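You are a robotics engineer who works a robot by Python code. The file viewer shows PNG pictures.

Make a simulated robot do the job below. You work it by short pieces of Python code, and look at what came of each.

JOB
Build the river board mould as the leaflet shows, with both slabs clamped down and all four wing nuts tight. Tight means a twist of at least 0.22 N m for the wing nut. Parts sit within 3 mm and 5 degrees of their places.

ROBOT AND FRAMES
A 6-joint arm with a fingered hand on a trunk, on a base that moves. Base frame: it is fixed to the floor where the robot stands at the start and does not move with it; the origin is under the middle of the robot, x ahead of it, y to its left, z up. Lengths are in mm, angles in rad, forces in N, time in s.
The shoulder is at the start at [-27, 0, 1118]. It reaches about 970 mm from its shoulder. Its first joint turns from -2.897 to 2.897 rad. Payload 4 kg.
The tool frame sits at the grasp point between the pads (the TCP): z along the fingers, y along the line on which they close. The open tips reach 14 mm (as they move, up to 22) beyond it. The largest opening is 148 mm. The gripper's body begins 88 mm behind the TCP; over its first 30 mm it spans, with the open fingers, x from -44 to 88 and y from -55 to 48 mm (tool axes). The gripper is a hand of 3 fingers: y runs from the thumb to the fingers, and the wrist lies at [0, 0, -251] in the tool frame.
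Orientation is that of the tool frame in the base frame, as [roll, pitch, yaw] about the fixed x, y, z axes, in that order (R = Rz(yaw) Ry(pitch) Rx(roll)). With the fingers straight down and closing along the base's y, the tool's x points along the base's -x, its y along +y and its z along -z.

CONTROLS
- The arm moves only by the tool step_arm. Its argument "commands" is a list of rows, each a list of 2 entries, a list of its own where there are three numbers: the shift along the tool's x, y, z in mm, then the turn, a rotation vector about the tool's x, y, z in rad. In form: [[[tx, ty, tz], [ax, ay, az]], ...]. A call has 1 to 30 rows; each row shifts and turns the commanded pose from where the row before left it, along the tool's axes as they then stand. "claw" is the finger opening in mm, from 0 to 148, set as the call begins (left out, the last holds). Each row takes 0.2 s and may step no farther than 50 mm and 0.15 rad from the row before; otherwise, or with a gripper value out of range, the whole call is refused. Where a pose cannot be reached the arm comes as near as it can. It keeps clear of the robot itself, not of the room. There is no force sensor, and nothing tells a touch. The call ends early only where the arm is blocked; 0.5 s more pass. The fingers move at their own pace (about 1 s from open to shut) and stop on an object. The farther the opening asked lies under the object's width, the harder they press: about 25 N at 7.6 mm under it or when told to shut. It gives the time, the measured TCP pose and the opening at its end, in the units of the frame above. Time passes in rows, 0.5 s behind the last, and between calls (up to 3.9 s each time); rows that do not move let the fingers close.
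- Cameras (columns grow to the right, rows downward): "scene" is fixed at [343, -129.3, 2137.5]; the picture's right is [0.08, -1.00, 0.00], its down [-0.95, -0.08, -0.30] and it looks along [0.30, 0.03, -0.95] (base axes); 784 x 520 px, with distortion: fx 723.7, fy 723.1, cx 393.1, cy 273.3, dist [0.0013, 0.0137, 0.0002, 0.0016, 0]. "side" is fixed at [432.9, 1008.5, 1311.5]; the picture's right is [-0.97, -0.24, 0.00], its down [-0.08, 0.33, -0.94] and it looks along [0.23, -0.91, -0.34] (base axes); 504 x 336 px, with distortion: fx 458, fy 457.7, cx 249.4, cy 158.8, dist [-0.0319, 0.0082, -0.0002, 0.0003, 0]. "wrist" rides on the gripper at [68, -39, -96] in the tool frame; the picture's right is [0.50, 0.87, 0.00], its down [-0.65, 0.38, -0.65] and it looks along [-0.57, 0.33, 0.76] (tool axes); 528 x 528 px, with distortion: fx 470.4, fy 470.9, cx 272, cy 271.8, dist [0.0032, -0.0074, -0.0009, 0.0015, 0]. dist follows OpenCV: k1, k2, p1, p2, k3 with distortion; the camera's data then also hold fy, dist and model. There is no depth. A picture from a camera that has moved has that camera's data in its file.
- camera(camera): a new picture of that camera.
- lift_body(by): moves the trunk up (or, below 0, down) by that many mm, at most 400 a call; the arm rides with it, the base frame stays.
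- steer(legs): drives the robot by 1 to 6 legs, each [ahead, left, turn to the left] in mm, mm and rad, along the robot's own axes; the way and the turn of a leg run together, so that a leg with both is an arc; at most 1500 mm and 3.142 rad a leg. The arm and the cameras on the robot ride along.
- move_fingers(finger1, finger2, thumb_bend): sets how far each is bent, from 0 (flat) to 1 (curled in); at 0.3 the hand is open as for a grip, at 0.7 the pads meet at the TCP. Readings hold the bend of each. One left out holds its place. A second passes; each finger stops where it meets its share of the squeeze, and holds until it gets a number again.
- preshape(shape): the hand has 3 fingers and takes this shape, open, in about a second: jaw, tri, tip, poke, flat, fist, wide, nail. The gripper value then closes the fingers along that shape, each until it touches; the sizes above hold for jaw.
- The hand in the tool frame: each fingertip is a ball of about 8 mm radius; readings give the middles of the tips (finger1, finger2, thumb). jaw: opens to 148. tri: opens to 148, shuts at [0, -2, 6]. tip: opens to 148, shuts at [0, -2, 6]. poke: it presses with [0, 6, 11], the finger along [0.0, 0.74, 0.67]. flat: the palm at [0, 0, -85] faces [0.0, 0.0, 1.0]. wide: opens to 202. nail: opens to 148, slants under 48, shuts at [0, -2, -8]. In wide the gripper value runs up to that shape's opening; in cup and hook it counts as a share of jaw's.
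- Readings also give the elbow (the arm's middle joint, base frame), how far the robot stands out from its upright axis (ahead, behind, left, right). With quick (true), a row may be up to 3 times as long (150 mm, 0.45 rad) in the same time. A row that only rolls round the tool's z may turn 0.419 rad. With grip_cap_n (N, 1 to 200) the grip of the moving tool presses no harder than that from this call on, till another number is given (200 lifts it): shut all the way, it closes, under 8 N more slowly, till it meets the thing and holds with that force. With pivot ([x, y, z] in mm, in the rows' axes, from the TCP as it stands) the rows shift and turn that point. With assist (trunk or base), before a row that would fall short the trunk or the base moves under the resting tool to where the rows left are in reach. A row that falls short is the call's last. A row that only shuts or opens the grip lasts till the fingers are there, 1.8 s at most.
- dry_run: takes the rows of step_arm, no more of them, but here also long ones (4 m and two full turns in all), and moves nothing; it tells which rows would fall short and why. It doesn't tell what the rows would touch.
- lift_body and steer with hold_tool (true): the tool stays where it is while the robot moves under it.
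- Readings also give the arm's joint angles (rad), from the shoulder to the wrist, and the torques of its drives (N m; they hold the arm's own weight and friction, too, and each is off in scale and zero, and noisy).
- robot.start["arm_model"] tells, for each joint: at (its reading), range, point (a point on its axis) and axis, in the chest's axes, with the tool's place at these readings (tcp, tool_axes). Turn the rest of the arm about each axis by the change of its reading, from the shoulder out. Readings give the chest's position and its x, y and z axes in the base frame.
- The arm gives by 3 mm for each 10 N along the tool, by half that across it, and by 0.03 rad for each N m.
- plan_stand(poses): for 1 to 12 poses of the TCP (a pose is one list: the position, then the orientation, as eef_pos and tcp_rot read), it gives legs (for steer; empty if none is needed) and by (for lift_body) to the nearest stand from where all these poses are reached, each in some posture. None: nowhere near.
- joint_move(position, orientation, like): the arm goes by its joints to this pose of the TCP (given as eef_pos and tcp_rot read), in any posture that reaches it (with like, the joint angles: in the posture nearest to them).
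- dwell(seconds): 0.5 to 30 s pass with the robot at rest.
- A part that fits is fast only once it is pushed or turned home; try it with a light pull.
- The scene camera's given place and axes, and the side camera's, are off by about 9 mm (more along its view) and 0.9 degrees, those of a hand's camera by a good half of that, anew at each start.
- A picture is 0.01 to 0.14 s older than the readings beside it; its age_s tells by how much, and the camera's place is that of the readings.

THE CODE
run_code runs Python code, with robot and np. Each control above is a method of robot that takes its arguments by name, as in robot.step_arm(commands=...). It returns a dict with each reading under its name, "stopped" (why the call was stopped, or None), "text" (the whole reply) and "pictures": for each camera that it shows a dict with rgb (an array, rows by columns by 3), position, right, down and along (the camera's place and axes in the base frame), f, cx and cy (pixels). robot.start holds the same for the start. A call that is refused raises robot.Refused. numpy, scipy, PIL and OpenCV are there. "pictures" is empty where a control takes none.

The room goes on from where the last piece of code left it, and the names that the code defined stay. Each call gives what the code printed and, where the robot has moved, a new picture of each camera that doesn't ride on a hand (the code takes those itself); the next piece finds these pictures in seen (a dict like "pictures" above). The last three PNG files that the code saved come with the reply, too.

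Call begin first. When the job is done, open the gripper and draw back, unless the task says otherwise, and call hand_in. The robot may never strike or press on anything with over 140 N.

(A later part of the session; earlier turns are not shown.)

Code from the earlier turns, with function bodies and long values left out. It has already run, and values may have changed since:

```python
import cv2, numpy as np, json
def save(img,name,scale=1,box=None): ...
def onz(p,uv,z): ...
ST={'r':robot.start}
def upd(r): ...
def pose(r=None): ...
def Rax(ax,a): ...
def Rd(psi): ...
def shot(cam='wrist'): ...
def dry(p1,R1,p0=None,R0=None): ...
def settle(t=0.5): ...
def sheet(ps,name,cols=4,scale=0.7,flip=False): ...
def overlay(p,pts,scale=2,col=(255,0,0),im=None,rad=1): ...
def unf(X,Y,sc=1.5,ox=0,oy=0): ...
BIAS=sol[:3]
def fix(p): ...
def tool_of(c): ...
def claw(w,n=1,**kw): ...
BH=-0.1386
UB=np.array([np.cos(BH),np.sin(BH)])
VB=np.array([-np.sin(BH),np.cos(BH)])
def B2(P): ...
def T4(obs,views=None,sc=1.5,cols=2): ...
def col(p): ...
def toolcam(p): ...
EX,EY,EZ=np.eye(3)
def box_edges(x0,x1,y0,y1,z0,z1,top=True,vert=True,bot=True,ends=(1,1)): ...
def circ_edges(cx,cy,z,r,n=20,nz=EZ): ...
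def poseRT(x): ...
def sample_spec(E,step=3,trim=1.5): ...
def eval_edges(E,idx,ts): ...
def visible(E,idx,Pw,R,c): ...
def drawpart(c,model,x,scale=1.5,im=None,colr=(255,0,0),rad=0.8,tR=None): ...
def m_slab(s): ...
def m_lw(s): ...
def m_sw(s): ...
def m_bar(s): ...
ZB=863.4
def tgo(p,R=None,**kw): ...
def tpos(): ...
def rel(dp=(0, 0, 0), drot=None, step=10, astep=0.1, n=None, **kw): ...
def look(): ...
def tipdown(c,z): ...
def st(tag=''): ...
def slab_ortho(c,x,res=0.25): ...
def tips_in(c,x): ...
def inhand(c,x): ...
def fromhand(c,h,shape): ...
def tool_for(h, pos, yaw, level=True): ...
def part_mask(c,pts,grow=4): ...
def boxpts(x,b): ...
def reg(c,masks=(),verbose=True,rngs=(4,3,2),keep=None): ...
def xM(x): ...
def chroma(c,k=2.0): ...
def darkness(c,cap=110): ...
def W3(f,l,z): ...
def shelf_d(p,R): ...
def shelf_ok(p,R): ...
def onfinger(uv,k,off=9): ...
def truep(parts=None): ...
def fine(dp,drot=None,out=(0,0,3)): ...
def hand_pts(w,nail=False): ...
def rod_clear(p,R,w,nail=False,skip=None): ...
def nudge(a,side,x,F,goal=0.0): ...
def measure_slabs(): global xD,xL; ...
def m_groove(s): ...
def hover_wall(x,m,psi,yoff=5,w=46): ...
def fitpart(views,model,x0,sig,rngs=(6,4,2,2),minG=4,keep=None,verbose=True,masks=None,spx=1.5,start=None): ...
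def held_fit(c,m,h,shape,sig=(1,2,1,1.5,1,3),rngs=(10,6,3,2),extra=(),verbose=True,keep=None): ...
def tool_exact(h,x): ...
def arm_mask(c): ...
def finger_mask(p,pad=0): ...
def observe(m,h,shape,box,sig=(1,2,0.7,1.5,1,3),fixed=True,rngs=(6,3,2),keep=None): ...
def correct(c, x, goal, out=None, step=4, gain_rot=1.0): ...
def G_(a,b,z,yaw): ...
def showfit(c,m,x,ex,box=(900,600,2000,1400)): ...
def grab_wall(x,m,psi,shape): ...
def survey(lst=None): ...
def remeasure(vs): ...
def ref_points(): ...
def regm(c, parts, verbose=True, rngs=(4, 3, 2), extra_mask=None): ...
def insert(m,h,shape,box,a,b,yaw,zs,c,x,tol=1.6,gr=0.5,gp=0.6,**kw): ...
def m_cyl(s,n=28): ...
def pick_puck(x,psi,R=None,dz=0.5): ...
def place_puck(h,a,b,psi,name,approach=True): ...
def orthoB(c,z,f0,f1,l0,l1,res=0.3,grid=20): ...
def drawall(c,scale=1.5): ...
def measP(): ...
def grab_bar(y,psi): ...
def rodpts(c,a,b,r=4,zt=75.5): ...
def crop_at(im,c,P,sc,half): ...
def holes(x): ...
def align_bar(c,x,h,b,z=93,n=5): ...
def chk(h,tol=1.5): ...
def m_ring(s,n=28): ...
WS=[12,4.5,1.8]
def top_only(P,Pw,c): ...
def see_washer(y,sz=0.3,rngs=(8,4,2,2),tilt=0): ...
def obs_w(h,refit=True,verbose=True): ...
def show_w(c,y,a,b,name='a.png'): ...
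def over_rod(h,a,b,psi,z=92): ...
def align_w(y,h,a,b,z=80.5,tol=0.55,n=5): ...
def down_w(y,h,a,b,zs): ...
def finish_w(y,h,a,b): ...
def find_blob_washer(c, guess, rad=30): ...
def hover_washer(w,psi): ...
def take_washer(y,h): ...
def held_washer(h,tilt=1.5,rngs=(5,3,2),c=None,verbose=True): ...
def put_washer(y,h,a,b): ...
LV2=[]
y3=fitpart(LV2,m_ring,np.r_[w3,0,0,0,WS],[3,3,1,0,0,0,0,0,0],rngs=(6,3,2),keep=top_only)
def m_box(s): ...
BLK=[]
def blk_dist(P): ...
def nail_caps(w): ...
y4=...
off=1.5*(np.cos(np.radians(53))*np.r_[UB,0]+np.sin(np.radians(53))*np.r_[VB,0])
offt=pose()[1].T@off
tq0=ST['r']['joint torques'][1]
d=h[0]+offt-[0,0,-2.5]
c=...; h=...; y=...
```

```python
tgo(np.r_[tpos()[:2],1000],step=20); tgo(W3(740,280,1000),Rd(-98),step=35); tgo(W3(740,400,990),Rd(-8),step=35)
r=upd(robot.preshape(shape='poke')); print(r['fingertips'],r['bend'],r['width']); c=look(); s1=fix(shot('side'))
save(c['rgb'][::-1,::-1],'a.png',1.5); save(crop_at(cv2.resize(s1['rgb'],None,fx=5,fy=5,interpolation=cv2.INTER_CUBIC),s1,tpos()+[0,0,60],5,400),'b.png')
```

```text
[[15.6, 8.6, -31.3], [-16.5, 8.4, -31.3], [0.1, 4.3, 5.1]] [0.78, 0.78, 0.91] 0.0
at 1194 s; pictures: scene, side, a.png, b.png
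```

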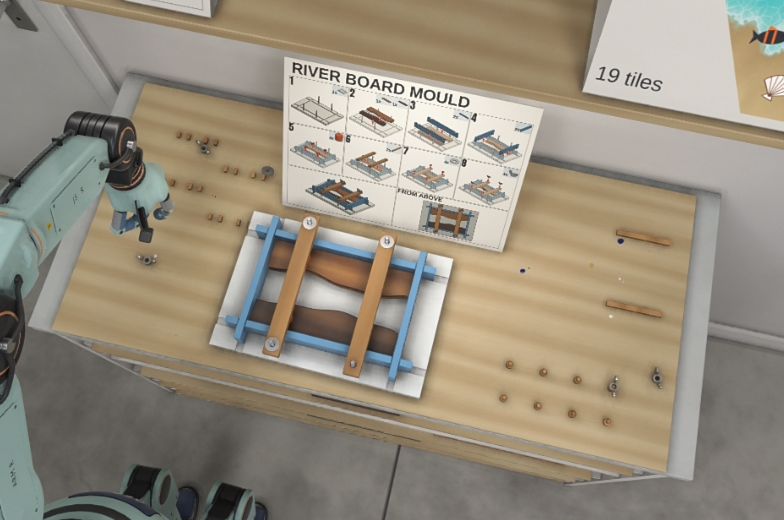

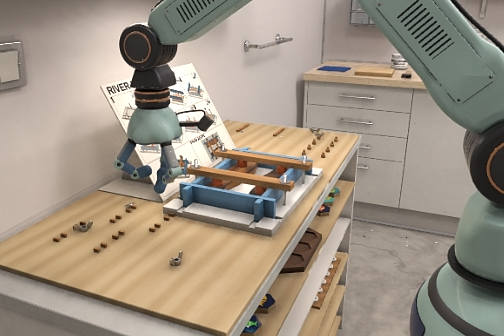

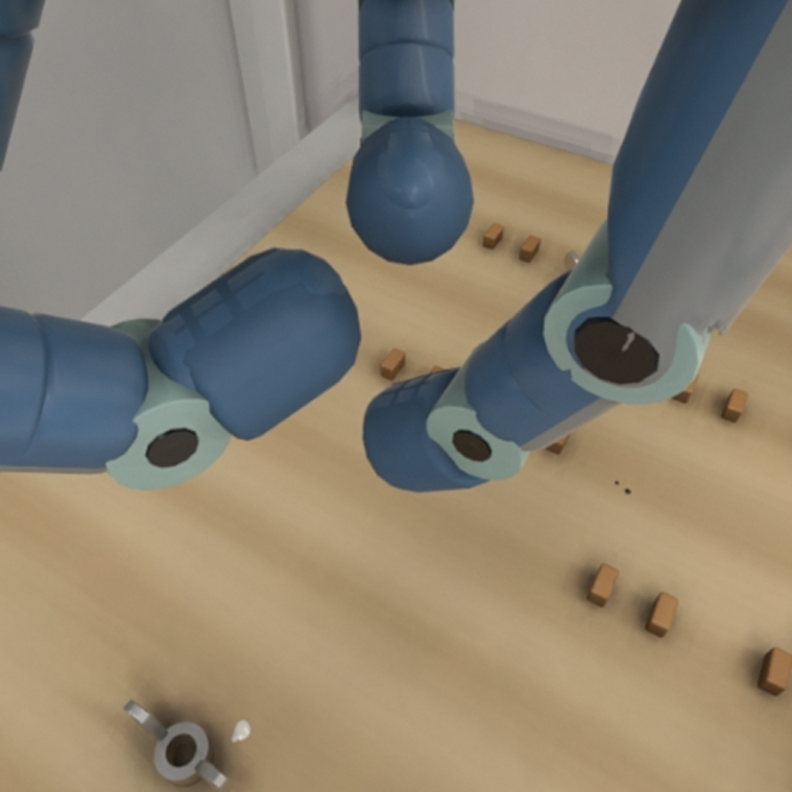

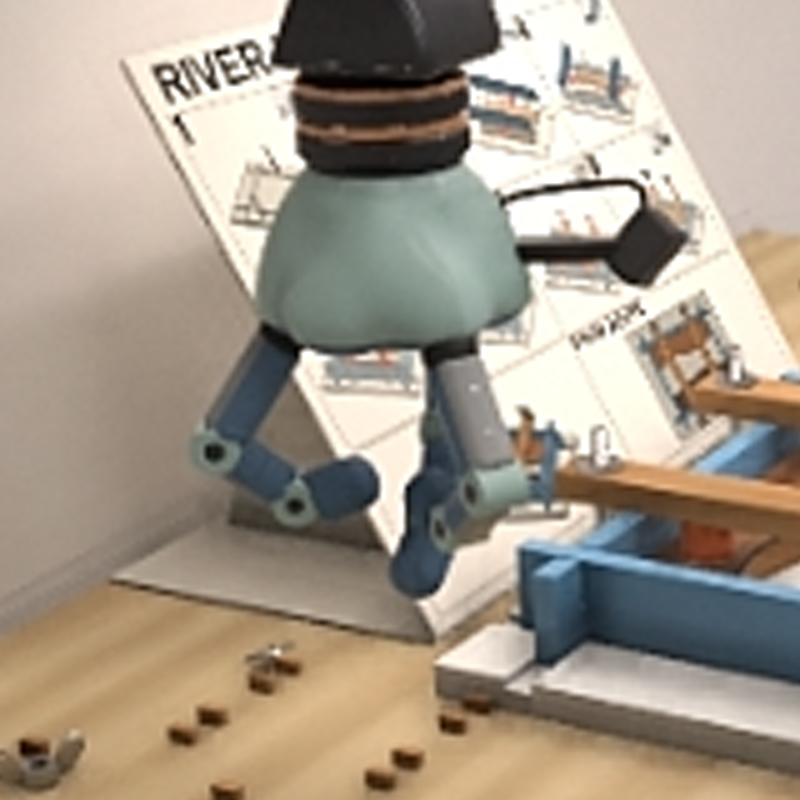

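```python
U3=np.r_[UB,0];V3=np.r_[VB,0]
RP=Rax(V3,-8)@Rax(U3,-20)@Rd(np.degrees(BH)); print('tool z in bench',RP[:,2]@U3,RP[:,2]@V3,RP[2,2])
TIP=np.array([0.1,4.3,5.1])
def tip_to(f,l,z,**kw): return tgo(W3(f,l,z)-RP@TIP,RP,**kw)
def tipnow(c=None):
    p,R=(tpos(),pose()[1]) if c is None else tool_of(c); return B2(p+R@TIP)
for f,l in((915,271),(918,314),(850,314)): print(dry(W3(f,l,873)-RP@TIP-BIAS,RP).split('\n')[0])
tip_to(800,340,960); tip_to(850,318,900); tip_to(850,318,877,step=8); c=look(); tq0=ST['r']['joint torques'][1]
for i in range(9):
    rel((0,0,-1.3),step=2); settle(); print(tipnow().round(1),ST['r']['fingertips'][2],ST['r']['joint torques'][1])
    if ST['r']['joint torques'][1]-tq0>2: break
c=look(); pt,Rt=tool_of(c); ctr=pt+Rt@TIP; v=ctr-c['position']; v/=np.linalg.norm(v); e1=np.cross(v,EZ); e1/=np.linalg.norm(e1); e2=np.cross(v,e1)
im=overlay(c,[ctr+8*(np.cos(t)*e1+np.sin(t)*e2) for t in np.linspace(0,6.28,30)],2); im=overlay(c,[ctr-8*EZ],2,(0,255,0),im,2)
save(im[::-1,::-1],'a.png'); rel((0,0,25),step=8)
```

```text
tool z in bench 0.13077993598406573 -0.3420201433256686 -0.9305475967963661
every row is in reach
every row is in reach
every row is in reach
[848.2 316.  875.1] [0.7, 0.3, 6.5] -25.18
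[849.1 316.7 874.5] [0.7, 0.3, 6.5] -24.77
[849.8 317.2 874.1] [0.7, 0.3, 6.5] -24.73
[848.7 316.8 872.2] [0.7, 0.3, 6.5] -25.02
[849.1 317.5 871. ] [0.7, 0.3, 6.5] -25.23
[849.6 317.6 869.9] [0.7, 0.3, 6.5] -23.39
at 1205 s; pictures: scene, side, a.png
```

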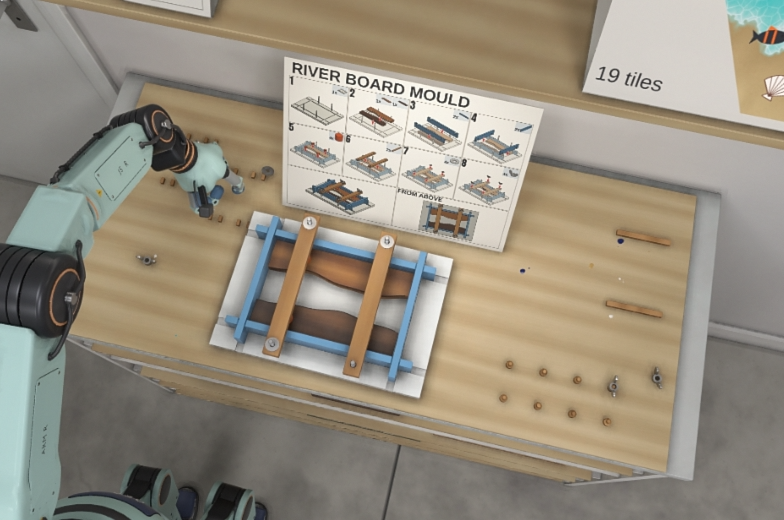

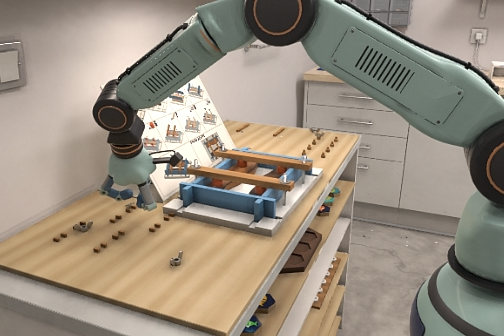

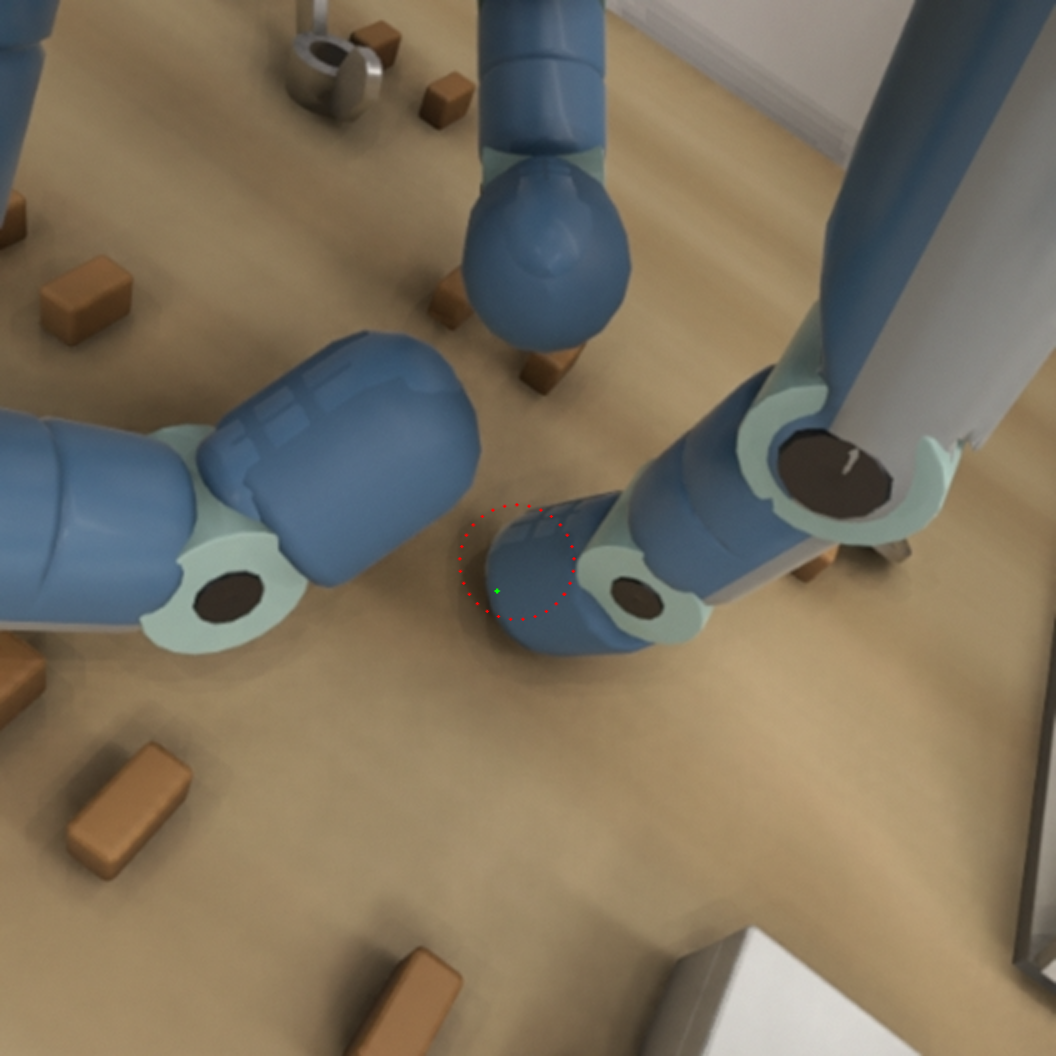

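```python
TIP=np.array(ST['r']['fingertips'][2]); print(TIP)
tip_to(880,300,897,step=12); tip_to(905,280,892,step=8); c1=look(); tip_to(912,271,884,step=5); c=look(); s1=fix(shot('side')); print(tipnow(c),ST['r']['joint torques'])
def ball(c,im,sc):
    pt,Rt=tool_of(c); ctr=pt+Rt@TIP; v=ctr-c['position']; v/=np.linalg.norm(v); e1=np.cross(v,EZ); e1/=np.linalg.norm(e1); e2=np.cross(v,e1)
    return overlay(c,[ctr+8*(np.cos(t)*e1+np.sin(t)*e2) for t in np.linspace(0,6.28,30)],sc,(0,255,0),im,1)
sheet([ball(k,drawpart(k,m_ring,y4,1.5),1.5) for k in(c1,c)],'a.png',2,1,True)
save(crop_at(cv2.resize(s1['rgb'],None,fx=5,fy=5,interpolation=cv2.INTER_CUBIC),s1,tpos()+[0,0,40],5,400),'b.png')
```

```text
[0.7 0.3 6.5]
[912.077 270.686 884.859] [0.54, -27.85, 0.56, -5.88, -0.24, -0.07, 0.07]
at 1209 s; pictures: scene, side, a.png, b.png
```

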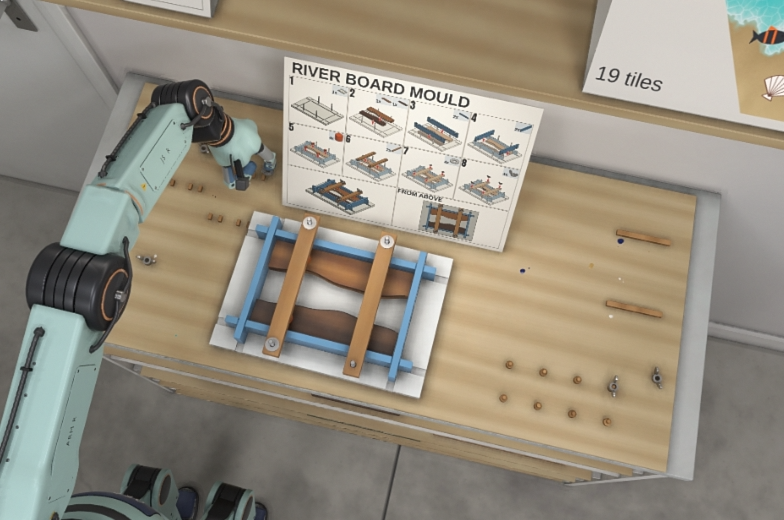

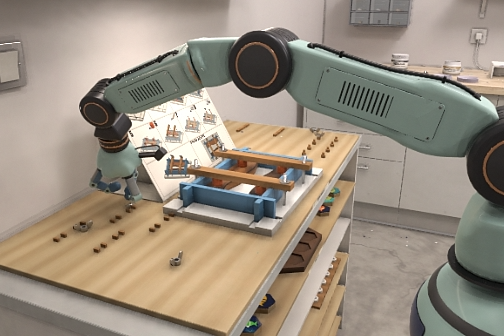

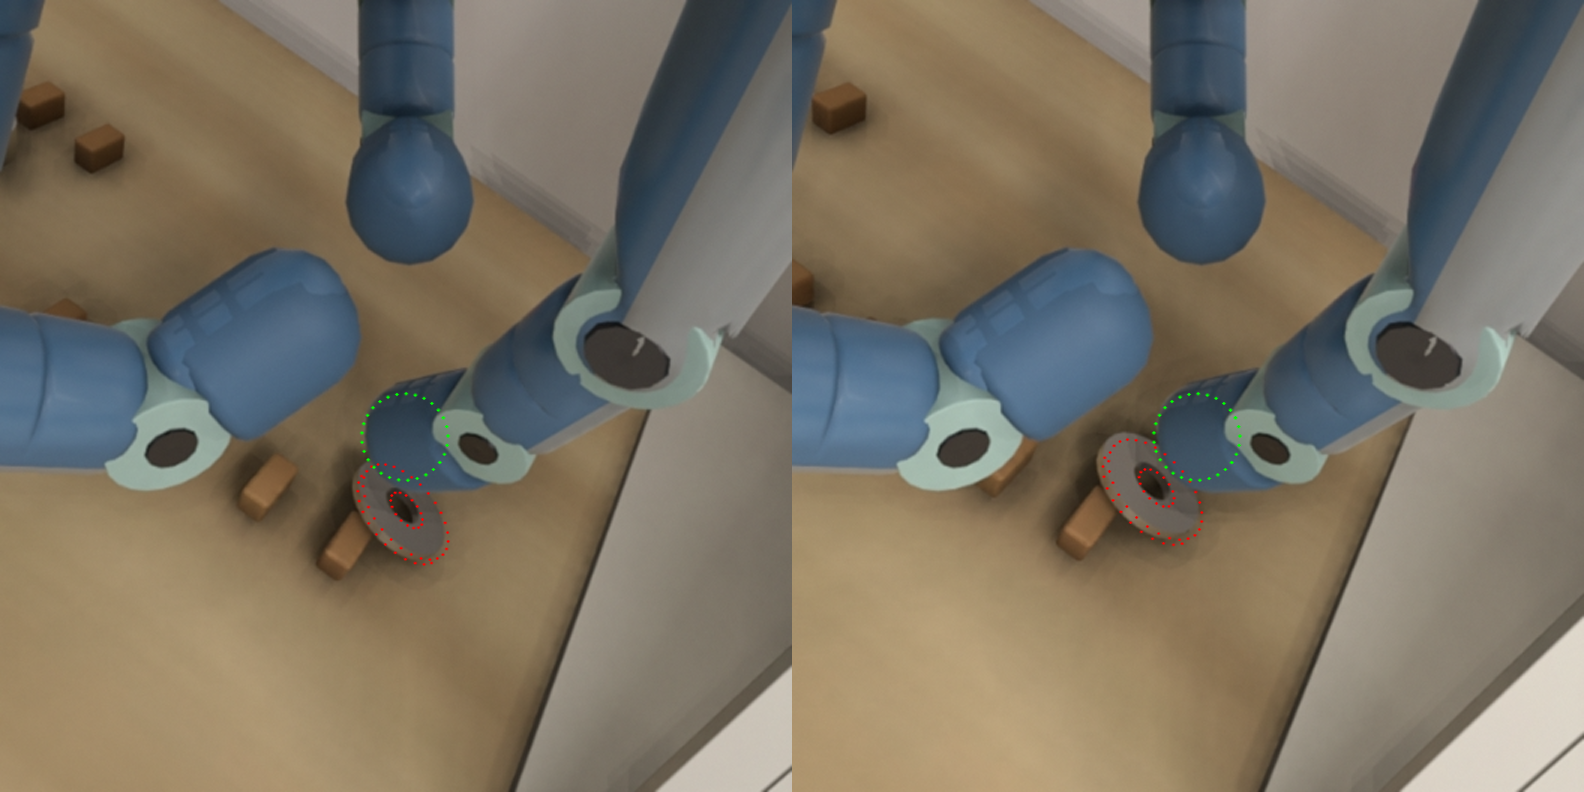

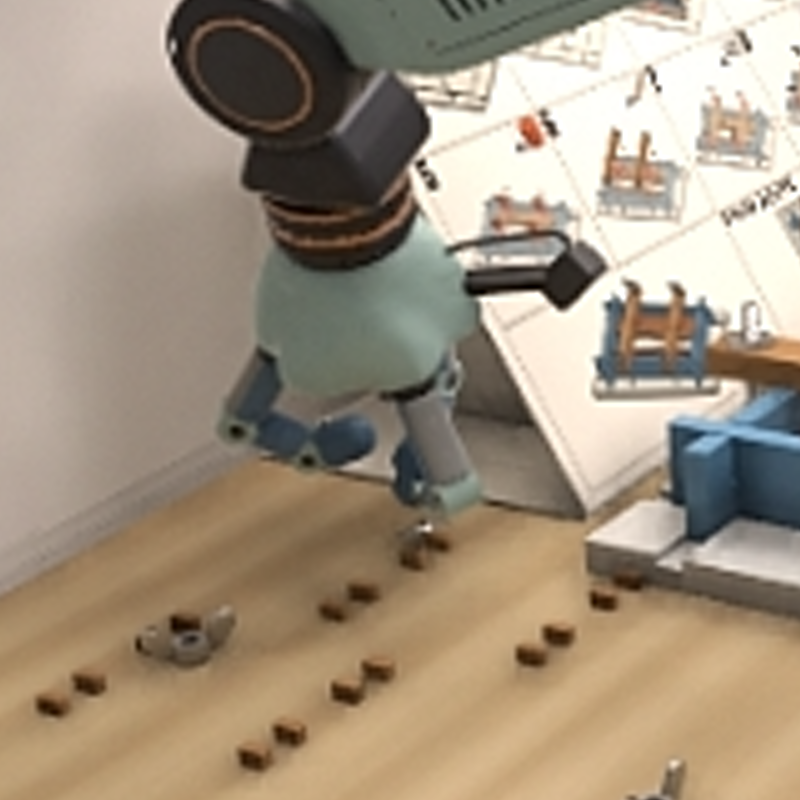

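```python
def tmask(c):
    g=c['rgb'].astype(int); m=((g[...,2]-g[...,0])>12)|((g[...,1]-g[...,0])>6); return cv2.dilate(m.astype(np.uint8),np.ones((5,5),np.uint8))>0
y4b=fitpart([c1,c,LV2[1],LV2[3]],m_ring,y4,[2,2,2,0,5,5,0,0,0],rngs=(5,3,2),keep=top_only,masks=[tmask(k) for k in(c1,c,LV2[1],LV2[3])]); print(B2(y4b[:3]))
t_,R_4=poseRT(y4b); seat=B2(t_+R_4[:,2]*6.3); print(seat)
ims=[]; tq0=ST['r']['joint torques'][1]
def tip_rel(tg,c,step=2,g=1.0):
    d=(np.array(tg)-tipnow(c))*[g,g,1]; return rel(U3*d[0]+V3*d[1]+EZ*d[2],step=step)
for tg in(seat+[0,1,3],seat+[0,1,0.3],seat+[1.5,1,-1.5],seat+[3.5,1,-3]):
    tip_rel(tg,c); c=look(); print(tipnow(c).round(1),ST['r']['fingertips'][2],ST['r']['joint torques'][1]); ims.append(crop_at(ball(c,drawpart(c,m_ring,y4b,3),3),c,W3(*tipnow(c)),3,200))
    if ST['r']['joint torques'][1]-tq0>4: break
sheet(ims,'a.png',4,1,True)
```

```text
fit [937.82 144.53 869.41  -7.94  22.37  10.41  12.     4.5    1.8 ] med 0.26 px n [27, 32, 36, 38] sd [0.18 0.12 0.25 0.71 0.75]
[908.858 272.707 869.413]
[911.216 271.569 875.143]
[911.7 272.2 877.4] [0.7, 0.3, 6.5] -27.86
[909.8 273.3 875.8] [0.7, 0.3, 6.5] -27.22
[913.6 272.3 873.8] [0.7, 0.3, 6.5] -25.91
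[914.  272.9 874.1] [0.7, 0.3, 6.5] -23.24
at 1214 s; pictures: scene, side, a.png
```

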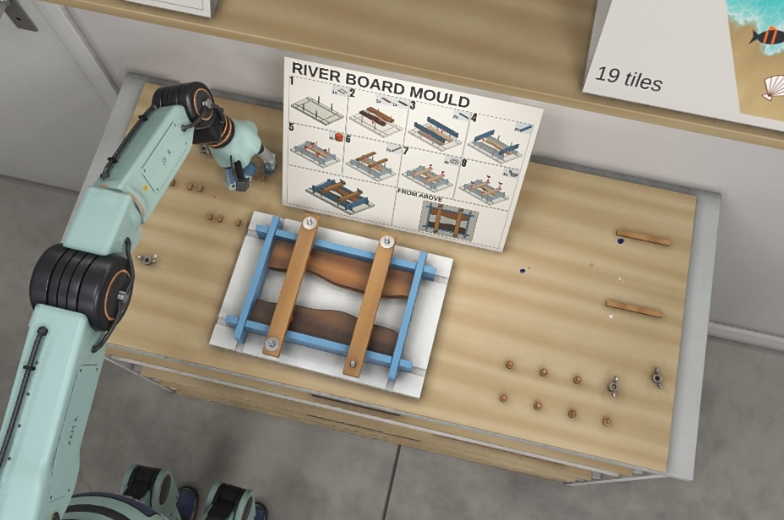

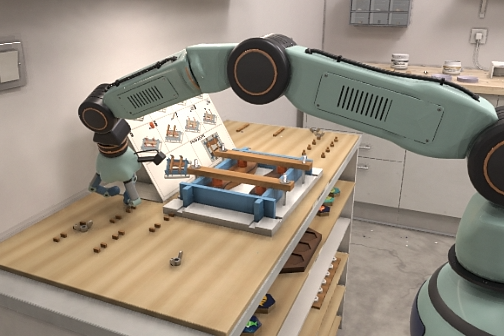

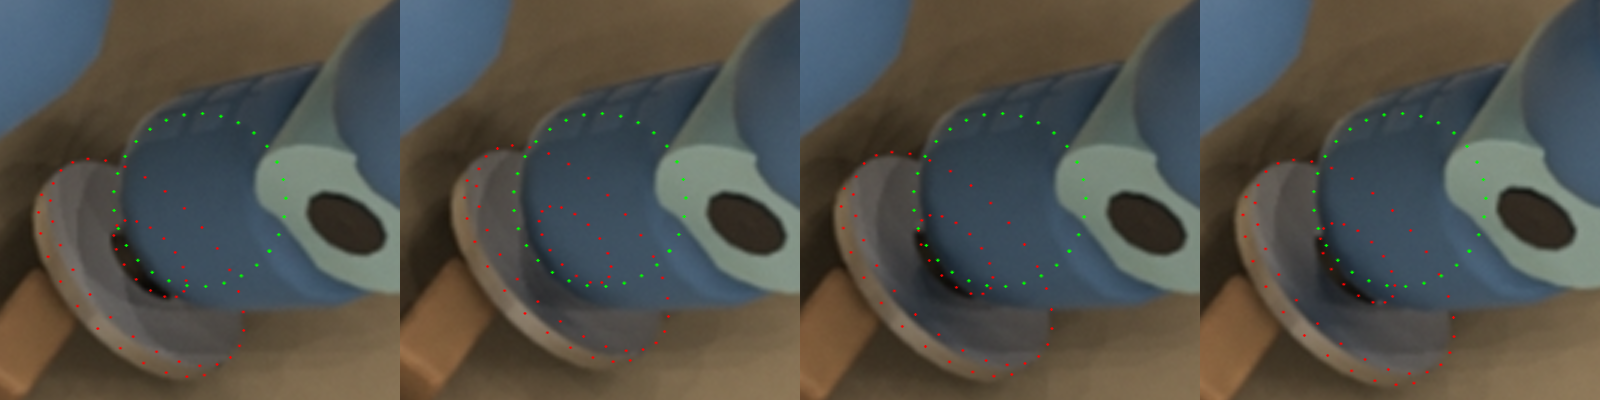

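```python
ims=[]
for i in range(4):
    rel(U3*2,step=1); c=look(); print(tipnow(c).round(1),ST['r']['fingertips'][2],ST['r']['joint torques'][1]); ims.append(crop_at(ball(c,drawpart(c,m_ring,y4b,3),3),c,W3(*tipnow(c)),3,200))
    if ST['r']['joint torques'][1]-tq0>6: break
sheet(ims,'a.png',4,1,True)
```

```text
[916.4 272.4 874. ] [0.7, 0.3, 6.5] -23.81
[918.4 272.6 873.6] [0.4, -0.4, 6.3] -24.61
[920.9 271.8 872.6] [-0.2, -0.1, 6.2] -26.94
[922.6 272.9 871.4] [-0.2, -0.1, 6.2] -27.38
at 1219 s; pictures: scene, side, a.png
```

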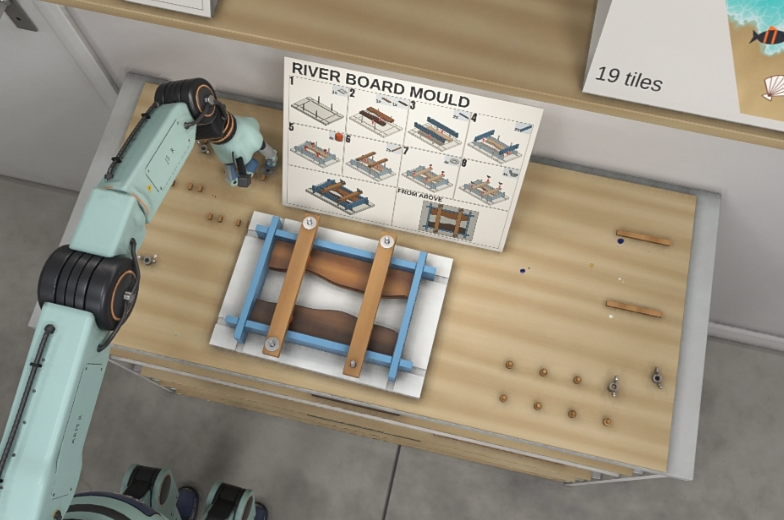

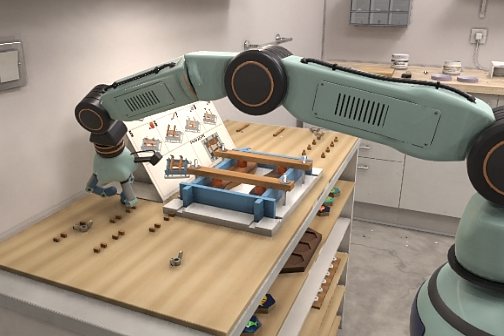

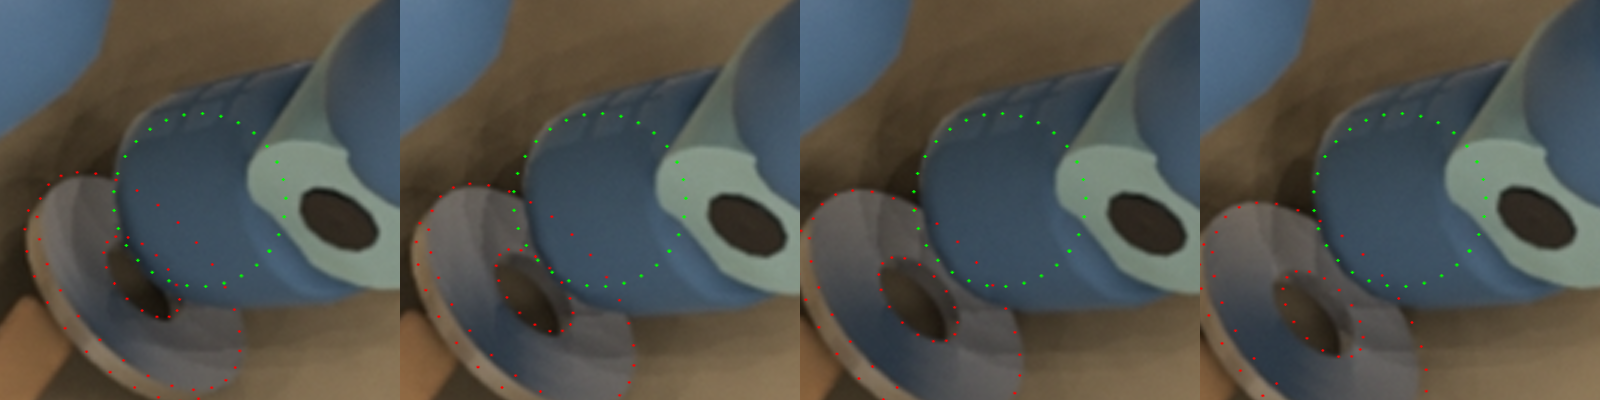

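```python
rel((0,0,14),step=5)
def poke_model():
    out=[]
    def seg(A,B,n=6):
        for s_ in np.linspace(0,1,n): out.append(np.array(A)*(1-s_)+np.array(B)*s_)
    ch=[(0,0,6,9),(0,-15,-9,10),(0,-35,-42,12),(0,-37,-91,12)]
    for A,B in zip(ch[:-1],ch[1:]): seg(A,B)
    for sx in(1,-1):
        ch=[(16*sx,9,-31,9),(34*sx,20,-25,10),(57*sx,33,-44,11),(32*sx,19,-91,11)]
        for A,B in zip(ch[:-1],ch[1:]): seg(A,B)
    for t in np.linspace(0,6.28,16): out.append([40*np.cos(t),40*np.sin(t),-100,14])
    seg((0,0,-130,48),(0,0,-251,55)); out.append([72,-42,-100,22]); out.append([62,-36,-130,10])
    return np.array(out)
PM=poke_model()
LE=np.array([[845+150*s,l,863.5+262.5*s] for s in np.linspace(0,1,80) for l in(227,220,210,195)])
def poke_clear(f,l,z,R):
    P=W3(f,l,z)-R@TIP+PM[:,:3]@R.T; Q=np.array([B2(p) for p in P])
    return (np.linalg.norm(Q[:,None]-LE[None],axis=2).min(1)-PM[:,3]).min().round(1),(blk_dist(P).min(1)-PM[:,3])[6:].min().round(1),(Q[6:,2]-PM[6:,3]).min().round(1)
for lean in(20,25,30):
    R=Rax(V3,-7)@Rax(U3,-lean)@Rd(np.degrees(BH)); print(lean,[poke_clear(f,l,872,R) for f,l in((899,251),(914,257),(914,294))])
c=look(); y4c=fitpart([c],m_ring,y4b,[2,2,0.3,0,3,3,0,0,0],rngs=(6,3,2),keep=top_only,masks=[tmask(c)]); print(B2(y4c[:3]))
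save(drawpart(c,m_ring,y4c)[::-1,::-1],'a.png')
```

```text
20 [(np.float64(-1.1), np.float64(22.0), np.float64(880.6)), (np.float64(10.1), np.float64(14.3), np.float64(880.6)), (np.float64(42.9), np.float64(14.2), np.float64(880.6))]
25 [(np.float64(2.9), np.float64(20.0), np.float64(878.0)), (np.float64(15.2), np.float64(11.7), np.float64(878.0)), (np.float64(47.4), np.float64(11.5), np.float64(878.0))]
30 [(np.float64(7.3), np.float64(17.9), np.float64(875.2)), (np.float64(19.4), np.float64(8.9), np.float64(875.2)), (np.float64(52.1), np.float64(8.7), np.float64(875.2))]
fit [937.29 145.63 869.45  -7.94  17.23   9.24  12.     4.5    1.8 ] med 0.35 px n [33] sd [0.22 0.15 0.3  0.89 1.37]
[908.181 273.722 869.448]
at 1221 s; pictures: scene, side, a.png
```

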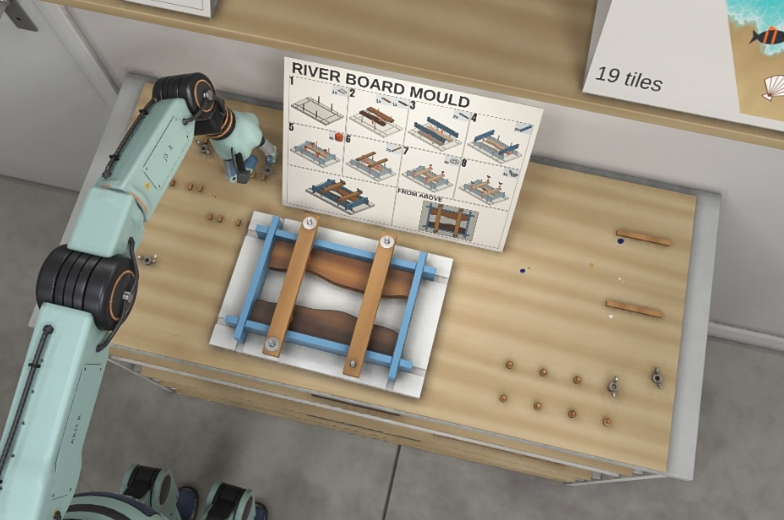

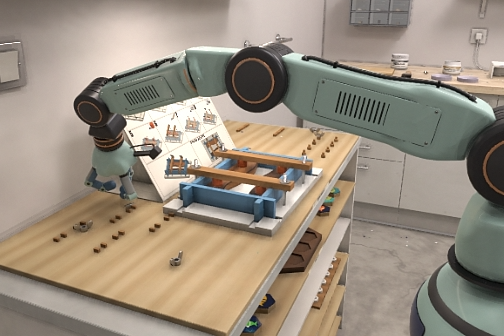

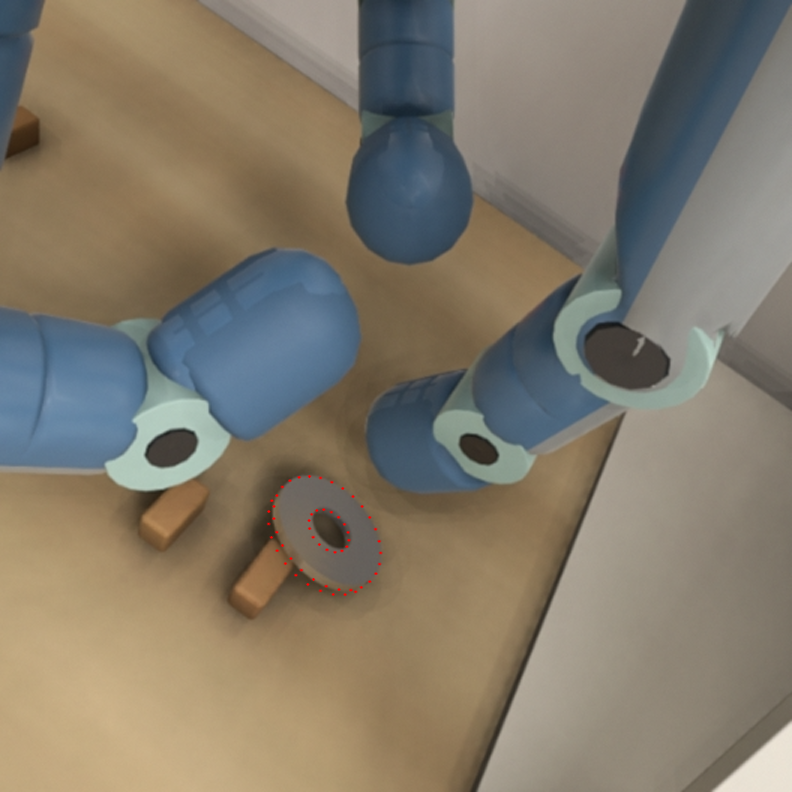

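```python
RP=Rax(V3,-7)@Rax(U3,-30)@Rd(np.degrees(BH))
print([poke_clear(897.5,253.5,z,RP) for z in(888,880,872)],poke_clear(903,263,872,RP))
tip_to(912,272,888,step=5); tip_to(897.5,254,886,step=4); c=look(); print(tipnow(c),ST['r']['joint torques']); ims=[ball(c,drawpart(c,m_ring,y4b,1),1)]
tip_rel([897.5,253.5,872.5],c,step=3); c=look(); print(tipnow(c),ST['r']['joint torques']); ims.append(ball(c,drawpart(c,m_ring,y4b,1),1)); tq0=ST['r']['joint torques'][1]
for tg in([900,257.5,872.3],[902,260.5,872.3],[904,263,872.3],[905.5,265,872.3]):
    tip_rel(tg,c,step=1.5); c=look(); print(tipnow(c).round(1),ST['r']['fingertips'][2],ST['r']['joint torques']); ims.append(ball(c,drawpart(c,m_ring,y4b,1),1))
    if abs(ST['r']['joint torques'][1]-tq0)>3.5: break
sheet(ims,'a.png',3,1,True)
```

```text
[(np.float64(8.3), np.float64(31.5), np.float64(891.2)), (np.float64(8.3), np.float64(25.3), np.float64(883.2)), (np.float64(9.2), np.float64(19.1), np.float64(875.2))] (np.float64(19.7), np.float64(15.6), np.float64(875.2))
[896.997 253.492 884.864] [0.84, -26.48, 0.57, -6.5, -0.45, 0.08, 0.06]
[898.361 253.848 873.595] [1.06, -27.4, 0.25, -6.06, -0.41, 0.11, 0.07]
[899.8 257.  873. ] [-0.2, -0.1, 6.2] [0.45, -27.43, 0.22, -6.44, -0.44, 0.13, 0.08]
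[902.  261.1 872. ] [-0.2, -0.1, 6.2] [0.81, -27.56, 0.44, -5.75, -0.44, 0.09, 0.01]
[904.2 262.2 872. ] [-0.2, -0.1, 6.2] [0.67, -27.35, 0.08, -6.41, -0.5, 0.1, 0.01]
[906.6 265.  872.5] [-0.2, -0.1, 6.2] [0.92, -27.53, 0.29, -5.85, -0.47, 0.08, 0.06]
at 1232 s; pictures: scene, side, a.png
```

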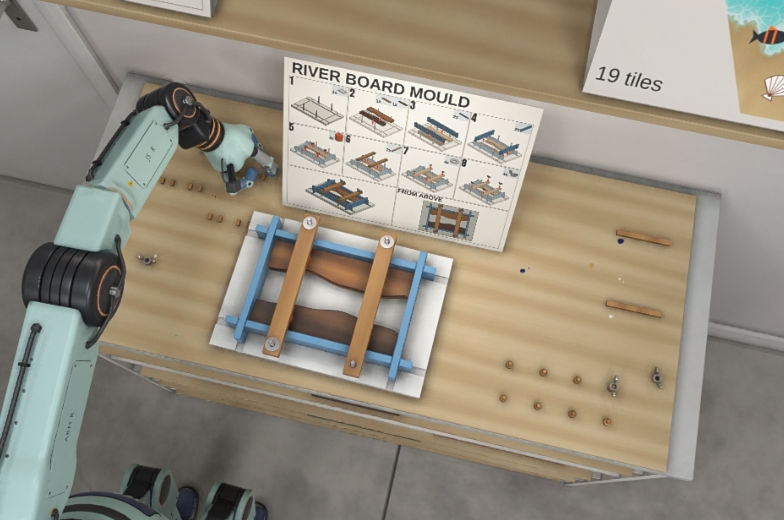

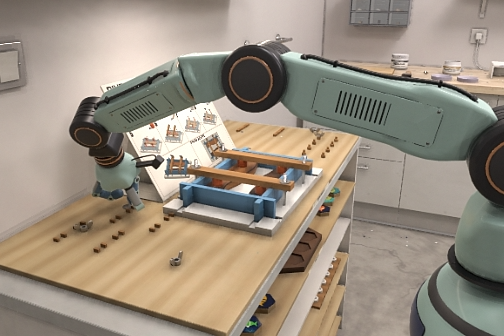

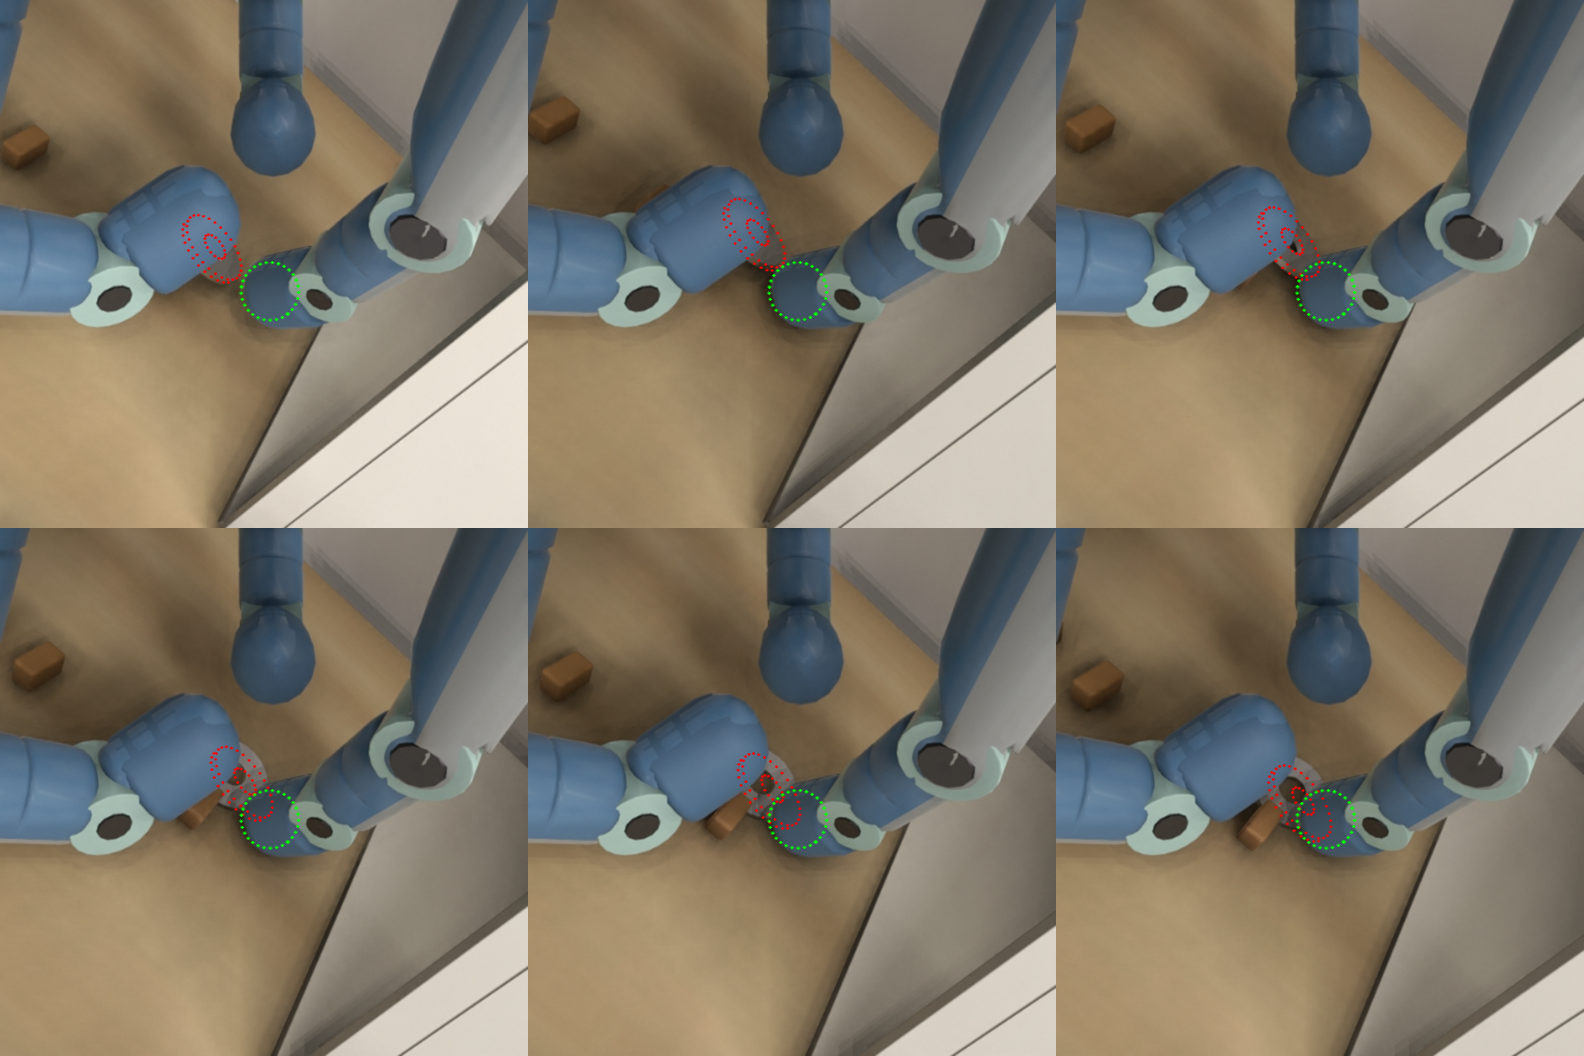

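```python
tip_rel([916,274,888],c,step=4); c=look()
w=onz(c,unf(1292-1056,790-528,1),864.9) if False else None
y5=fitpart([c],m_ring,np.r_[W3(913,277,865),0,0,0,WS],[3,3,0.3,0,2,2,0,0,0],rngs=(12,8,4,2),keep=top_only,masks=[tmask(c)]); print(B2(y5[:3]))
im=drawpart(c,m_ring,y5)
for yb in BLK[6:8]: im=drawpart(c,m_box,yb,1.5,im)
save(im[::-1,::-1],'a.png')
```

```text
fit [940.33 148.23 864.95   0.     0.47   0.06  12.     4.5    1.8 ] med 0.11 px n [39] sd [0.22 0.13 0.29 1.22 1.43]
[910.835 276.724 864.947]
at 1234 s; pictures: scene, side, a.png
```

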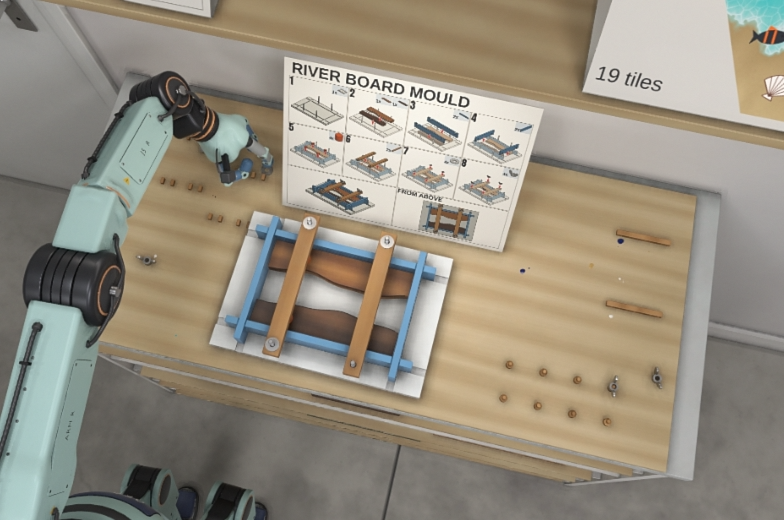

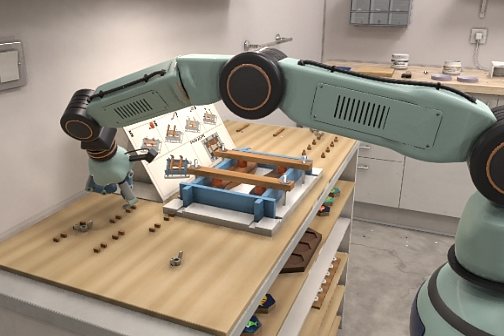

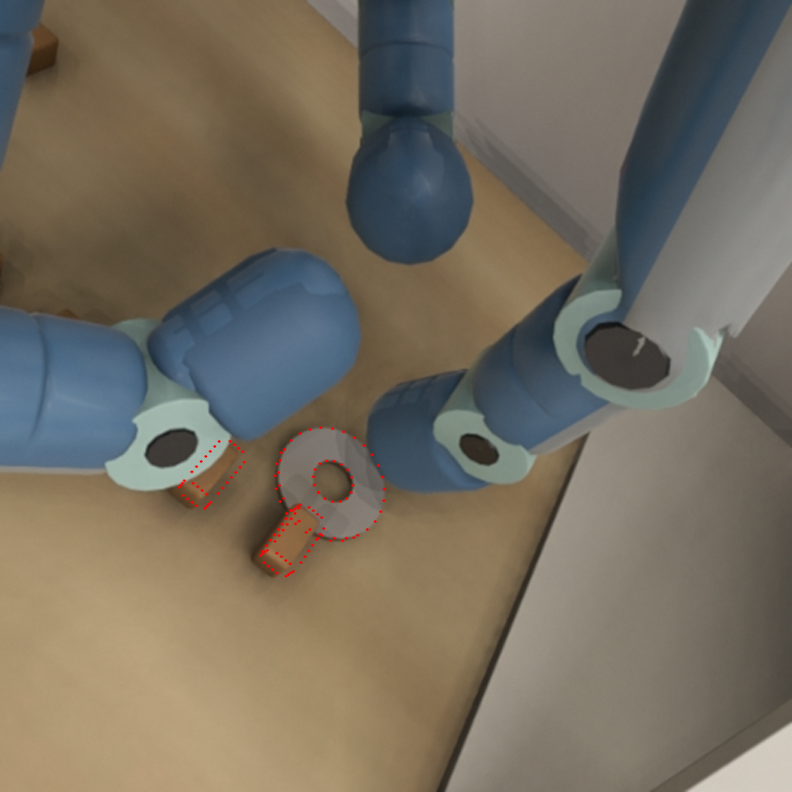

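```python
def track(y,c):
    best=None
    for d in((0,0),(0,3),(0,6),(2,3),(-2,3)):
        s=y.copy(); s[:3]+=U3*d[0]+V3*d[1]; s[2]=865; s[4:6]=0
        try: k=fitpart([c],m_ring,s,[3,3,0,0,0,0,0,0,0],rngs=(6,3,2),keep=top_only,masks=[tmask(c)],verbose=False)
        except Exception: continue
        sc=ST['fit'][0]-0.02*ST['fit'][1]
        if best is None or sc<best[0]: best=(sc,k,ST['fit'])
    ST['fit']=best[2]; return best[1]
tip_rel([909.5,257,886],c,step=4); c=look(); tip_rel([909.5,257,874],c,step=3); c=look(); tq0=ST['r']['joint torques'][1]
for i in range(6):
    rel((0,0,-1.1),step=2); c=look(); print(tipnow(c).round(1),ST['r']['joint torques'][1])
    if ST['r']['joint torques'][1]-tq0>0.9: break
ims=[]
for i in range(3):
    rel(V3*4+U3*0.3,step=1.5); c=look(); y5=track(y5,c); print(tipnow(c).round(1),'washer',B2(y5[:3]).round(1),'%.2f %d'%ST['fit'],ST['r']['joint torques'][1]); ims.append(crop_at(ball(c,drawpart(c,m_ring,y5,3),3),c,W3(*tipnow(c)),3,260))
sheet(ims,'a.png',3,1,True)
```

```text
[910.6 256.6 872.8] -27.4
[909.7 257.  870.3] -27.69
[910.4 256.9 871. ] -27.97
[910.7 257.5 869.5] -28.04
[910.6 257.6 869.5] -26.15
[909.8 260.9 870.1] washer [911.9 277.  865. ] 0.09 15 -25.44
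[911.2 265.6 869.5] washer [912.4 282.6 865. ] 0.11 10 -26.15
[911.3 270.1 869.2] washer [912.7 285.4 865. ] 0.06 17 -25.83
at 1247 s; pictures: scene, side, a.png
```

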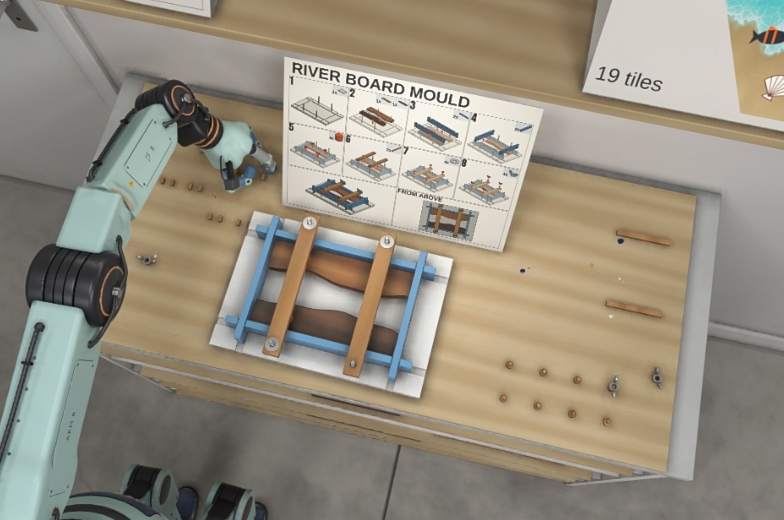

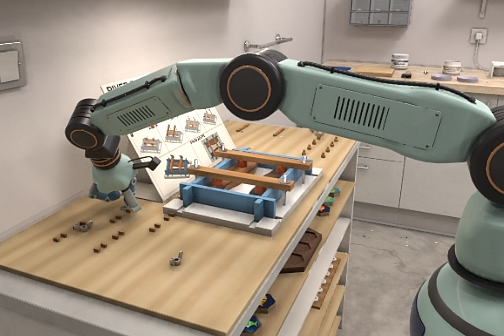

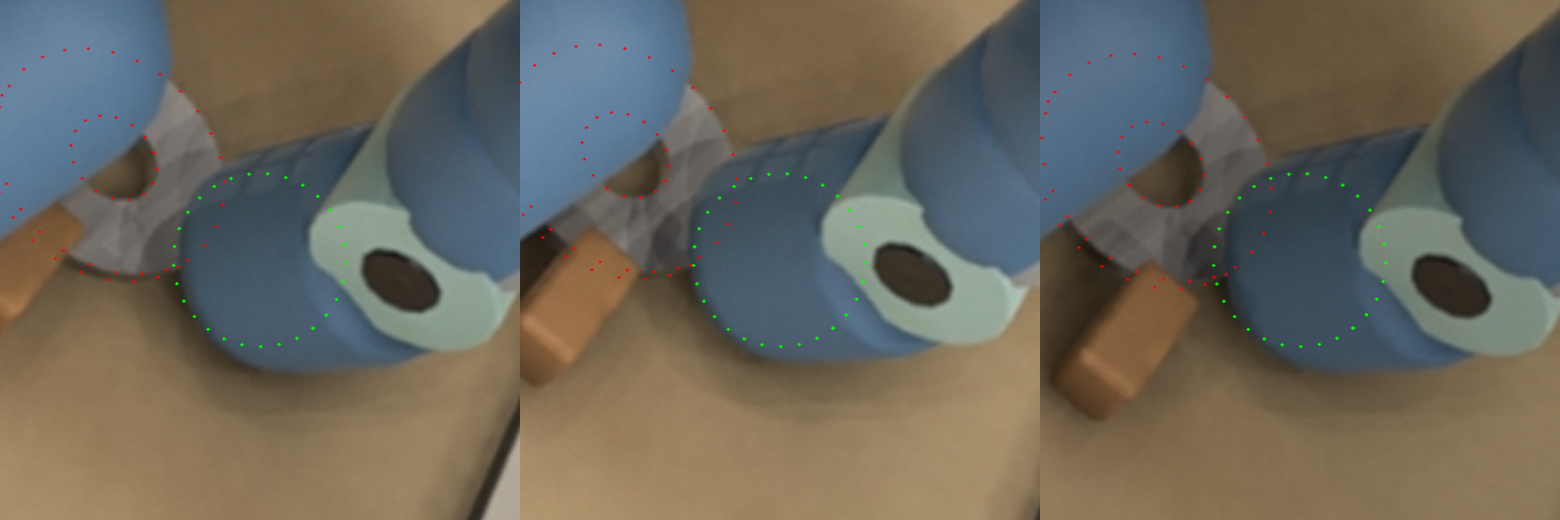

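```python
ims=[]
for i in range(10):
    w=B2(y5[:3]); t=tipnow(c)
    if w[1]>312.5: break
    goal=914 if w[1]<300 else 912.5
    df=np.clip(w[0]+np.clip(0.9*(w[0]-goal),-1.5,2.5)-t[0],-1,1.5)
    dz=-0.4 if ST['r']['joint torques'][1]-tq0<0.6 else(0.4 if ST['r']['joint torques'][1]-tq0>2.6 else 0)
    rel(V3*min(4,314.3-w[1])+U3*df+EZ*dz,step=1.5); c=look(); y5=track(y5,c); print(tipnow(c).round(1),'washer',B2(y5[:3]).round(1),'%.2f %d'%ST['fit'],ST['r']['joint torques'][1]); ims.append(crop_at(ball(c,drawpart(c,m_ring,y5,2),2),c,W3(*tipnow(c)),2,190))
    if B2(y5[:3])[1]-tipnow(c)[1]<11 or ST['fit'][1]<6: break
sheet(ims,'a.png',4,1,True)
```

```text
[911.6 273.6 869.1] washer [912.3 289.5 865. ] 0.25 15 -24.92
[910.8 277.8 869.5] washer [911.9 293.5 865. ] 0.10 17 -27.28
[910.1 280.9 870.4] washer [912.  295.5 865. ] 0.11 17 -25.41
[911.8 285.8 870.4] washer [913.7 301.5 865. ] 0.15 13 -27.58
[912.2 289.3 869.2] washer [912.9 303.3 865. ] 0.10 18 -25.65
[913.3 294.  868.6] washer [913.5 309.3 865. ] 0.19 17 -25.14
[914.3 297.8 870.4] washer [915.6 312.2 865. ] 0.15 18 -25.08
[916.1 300.1 869.4] washer [916.8 315.9 865. ] 0.05 17 -24.6
at 1259 s; pictures: scene, side, a.png
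```

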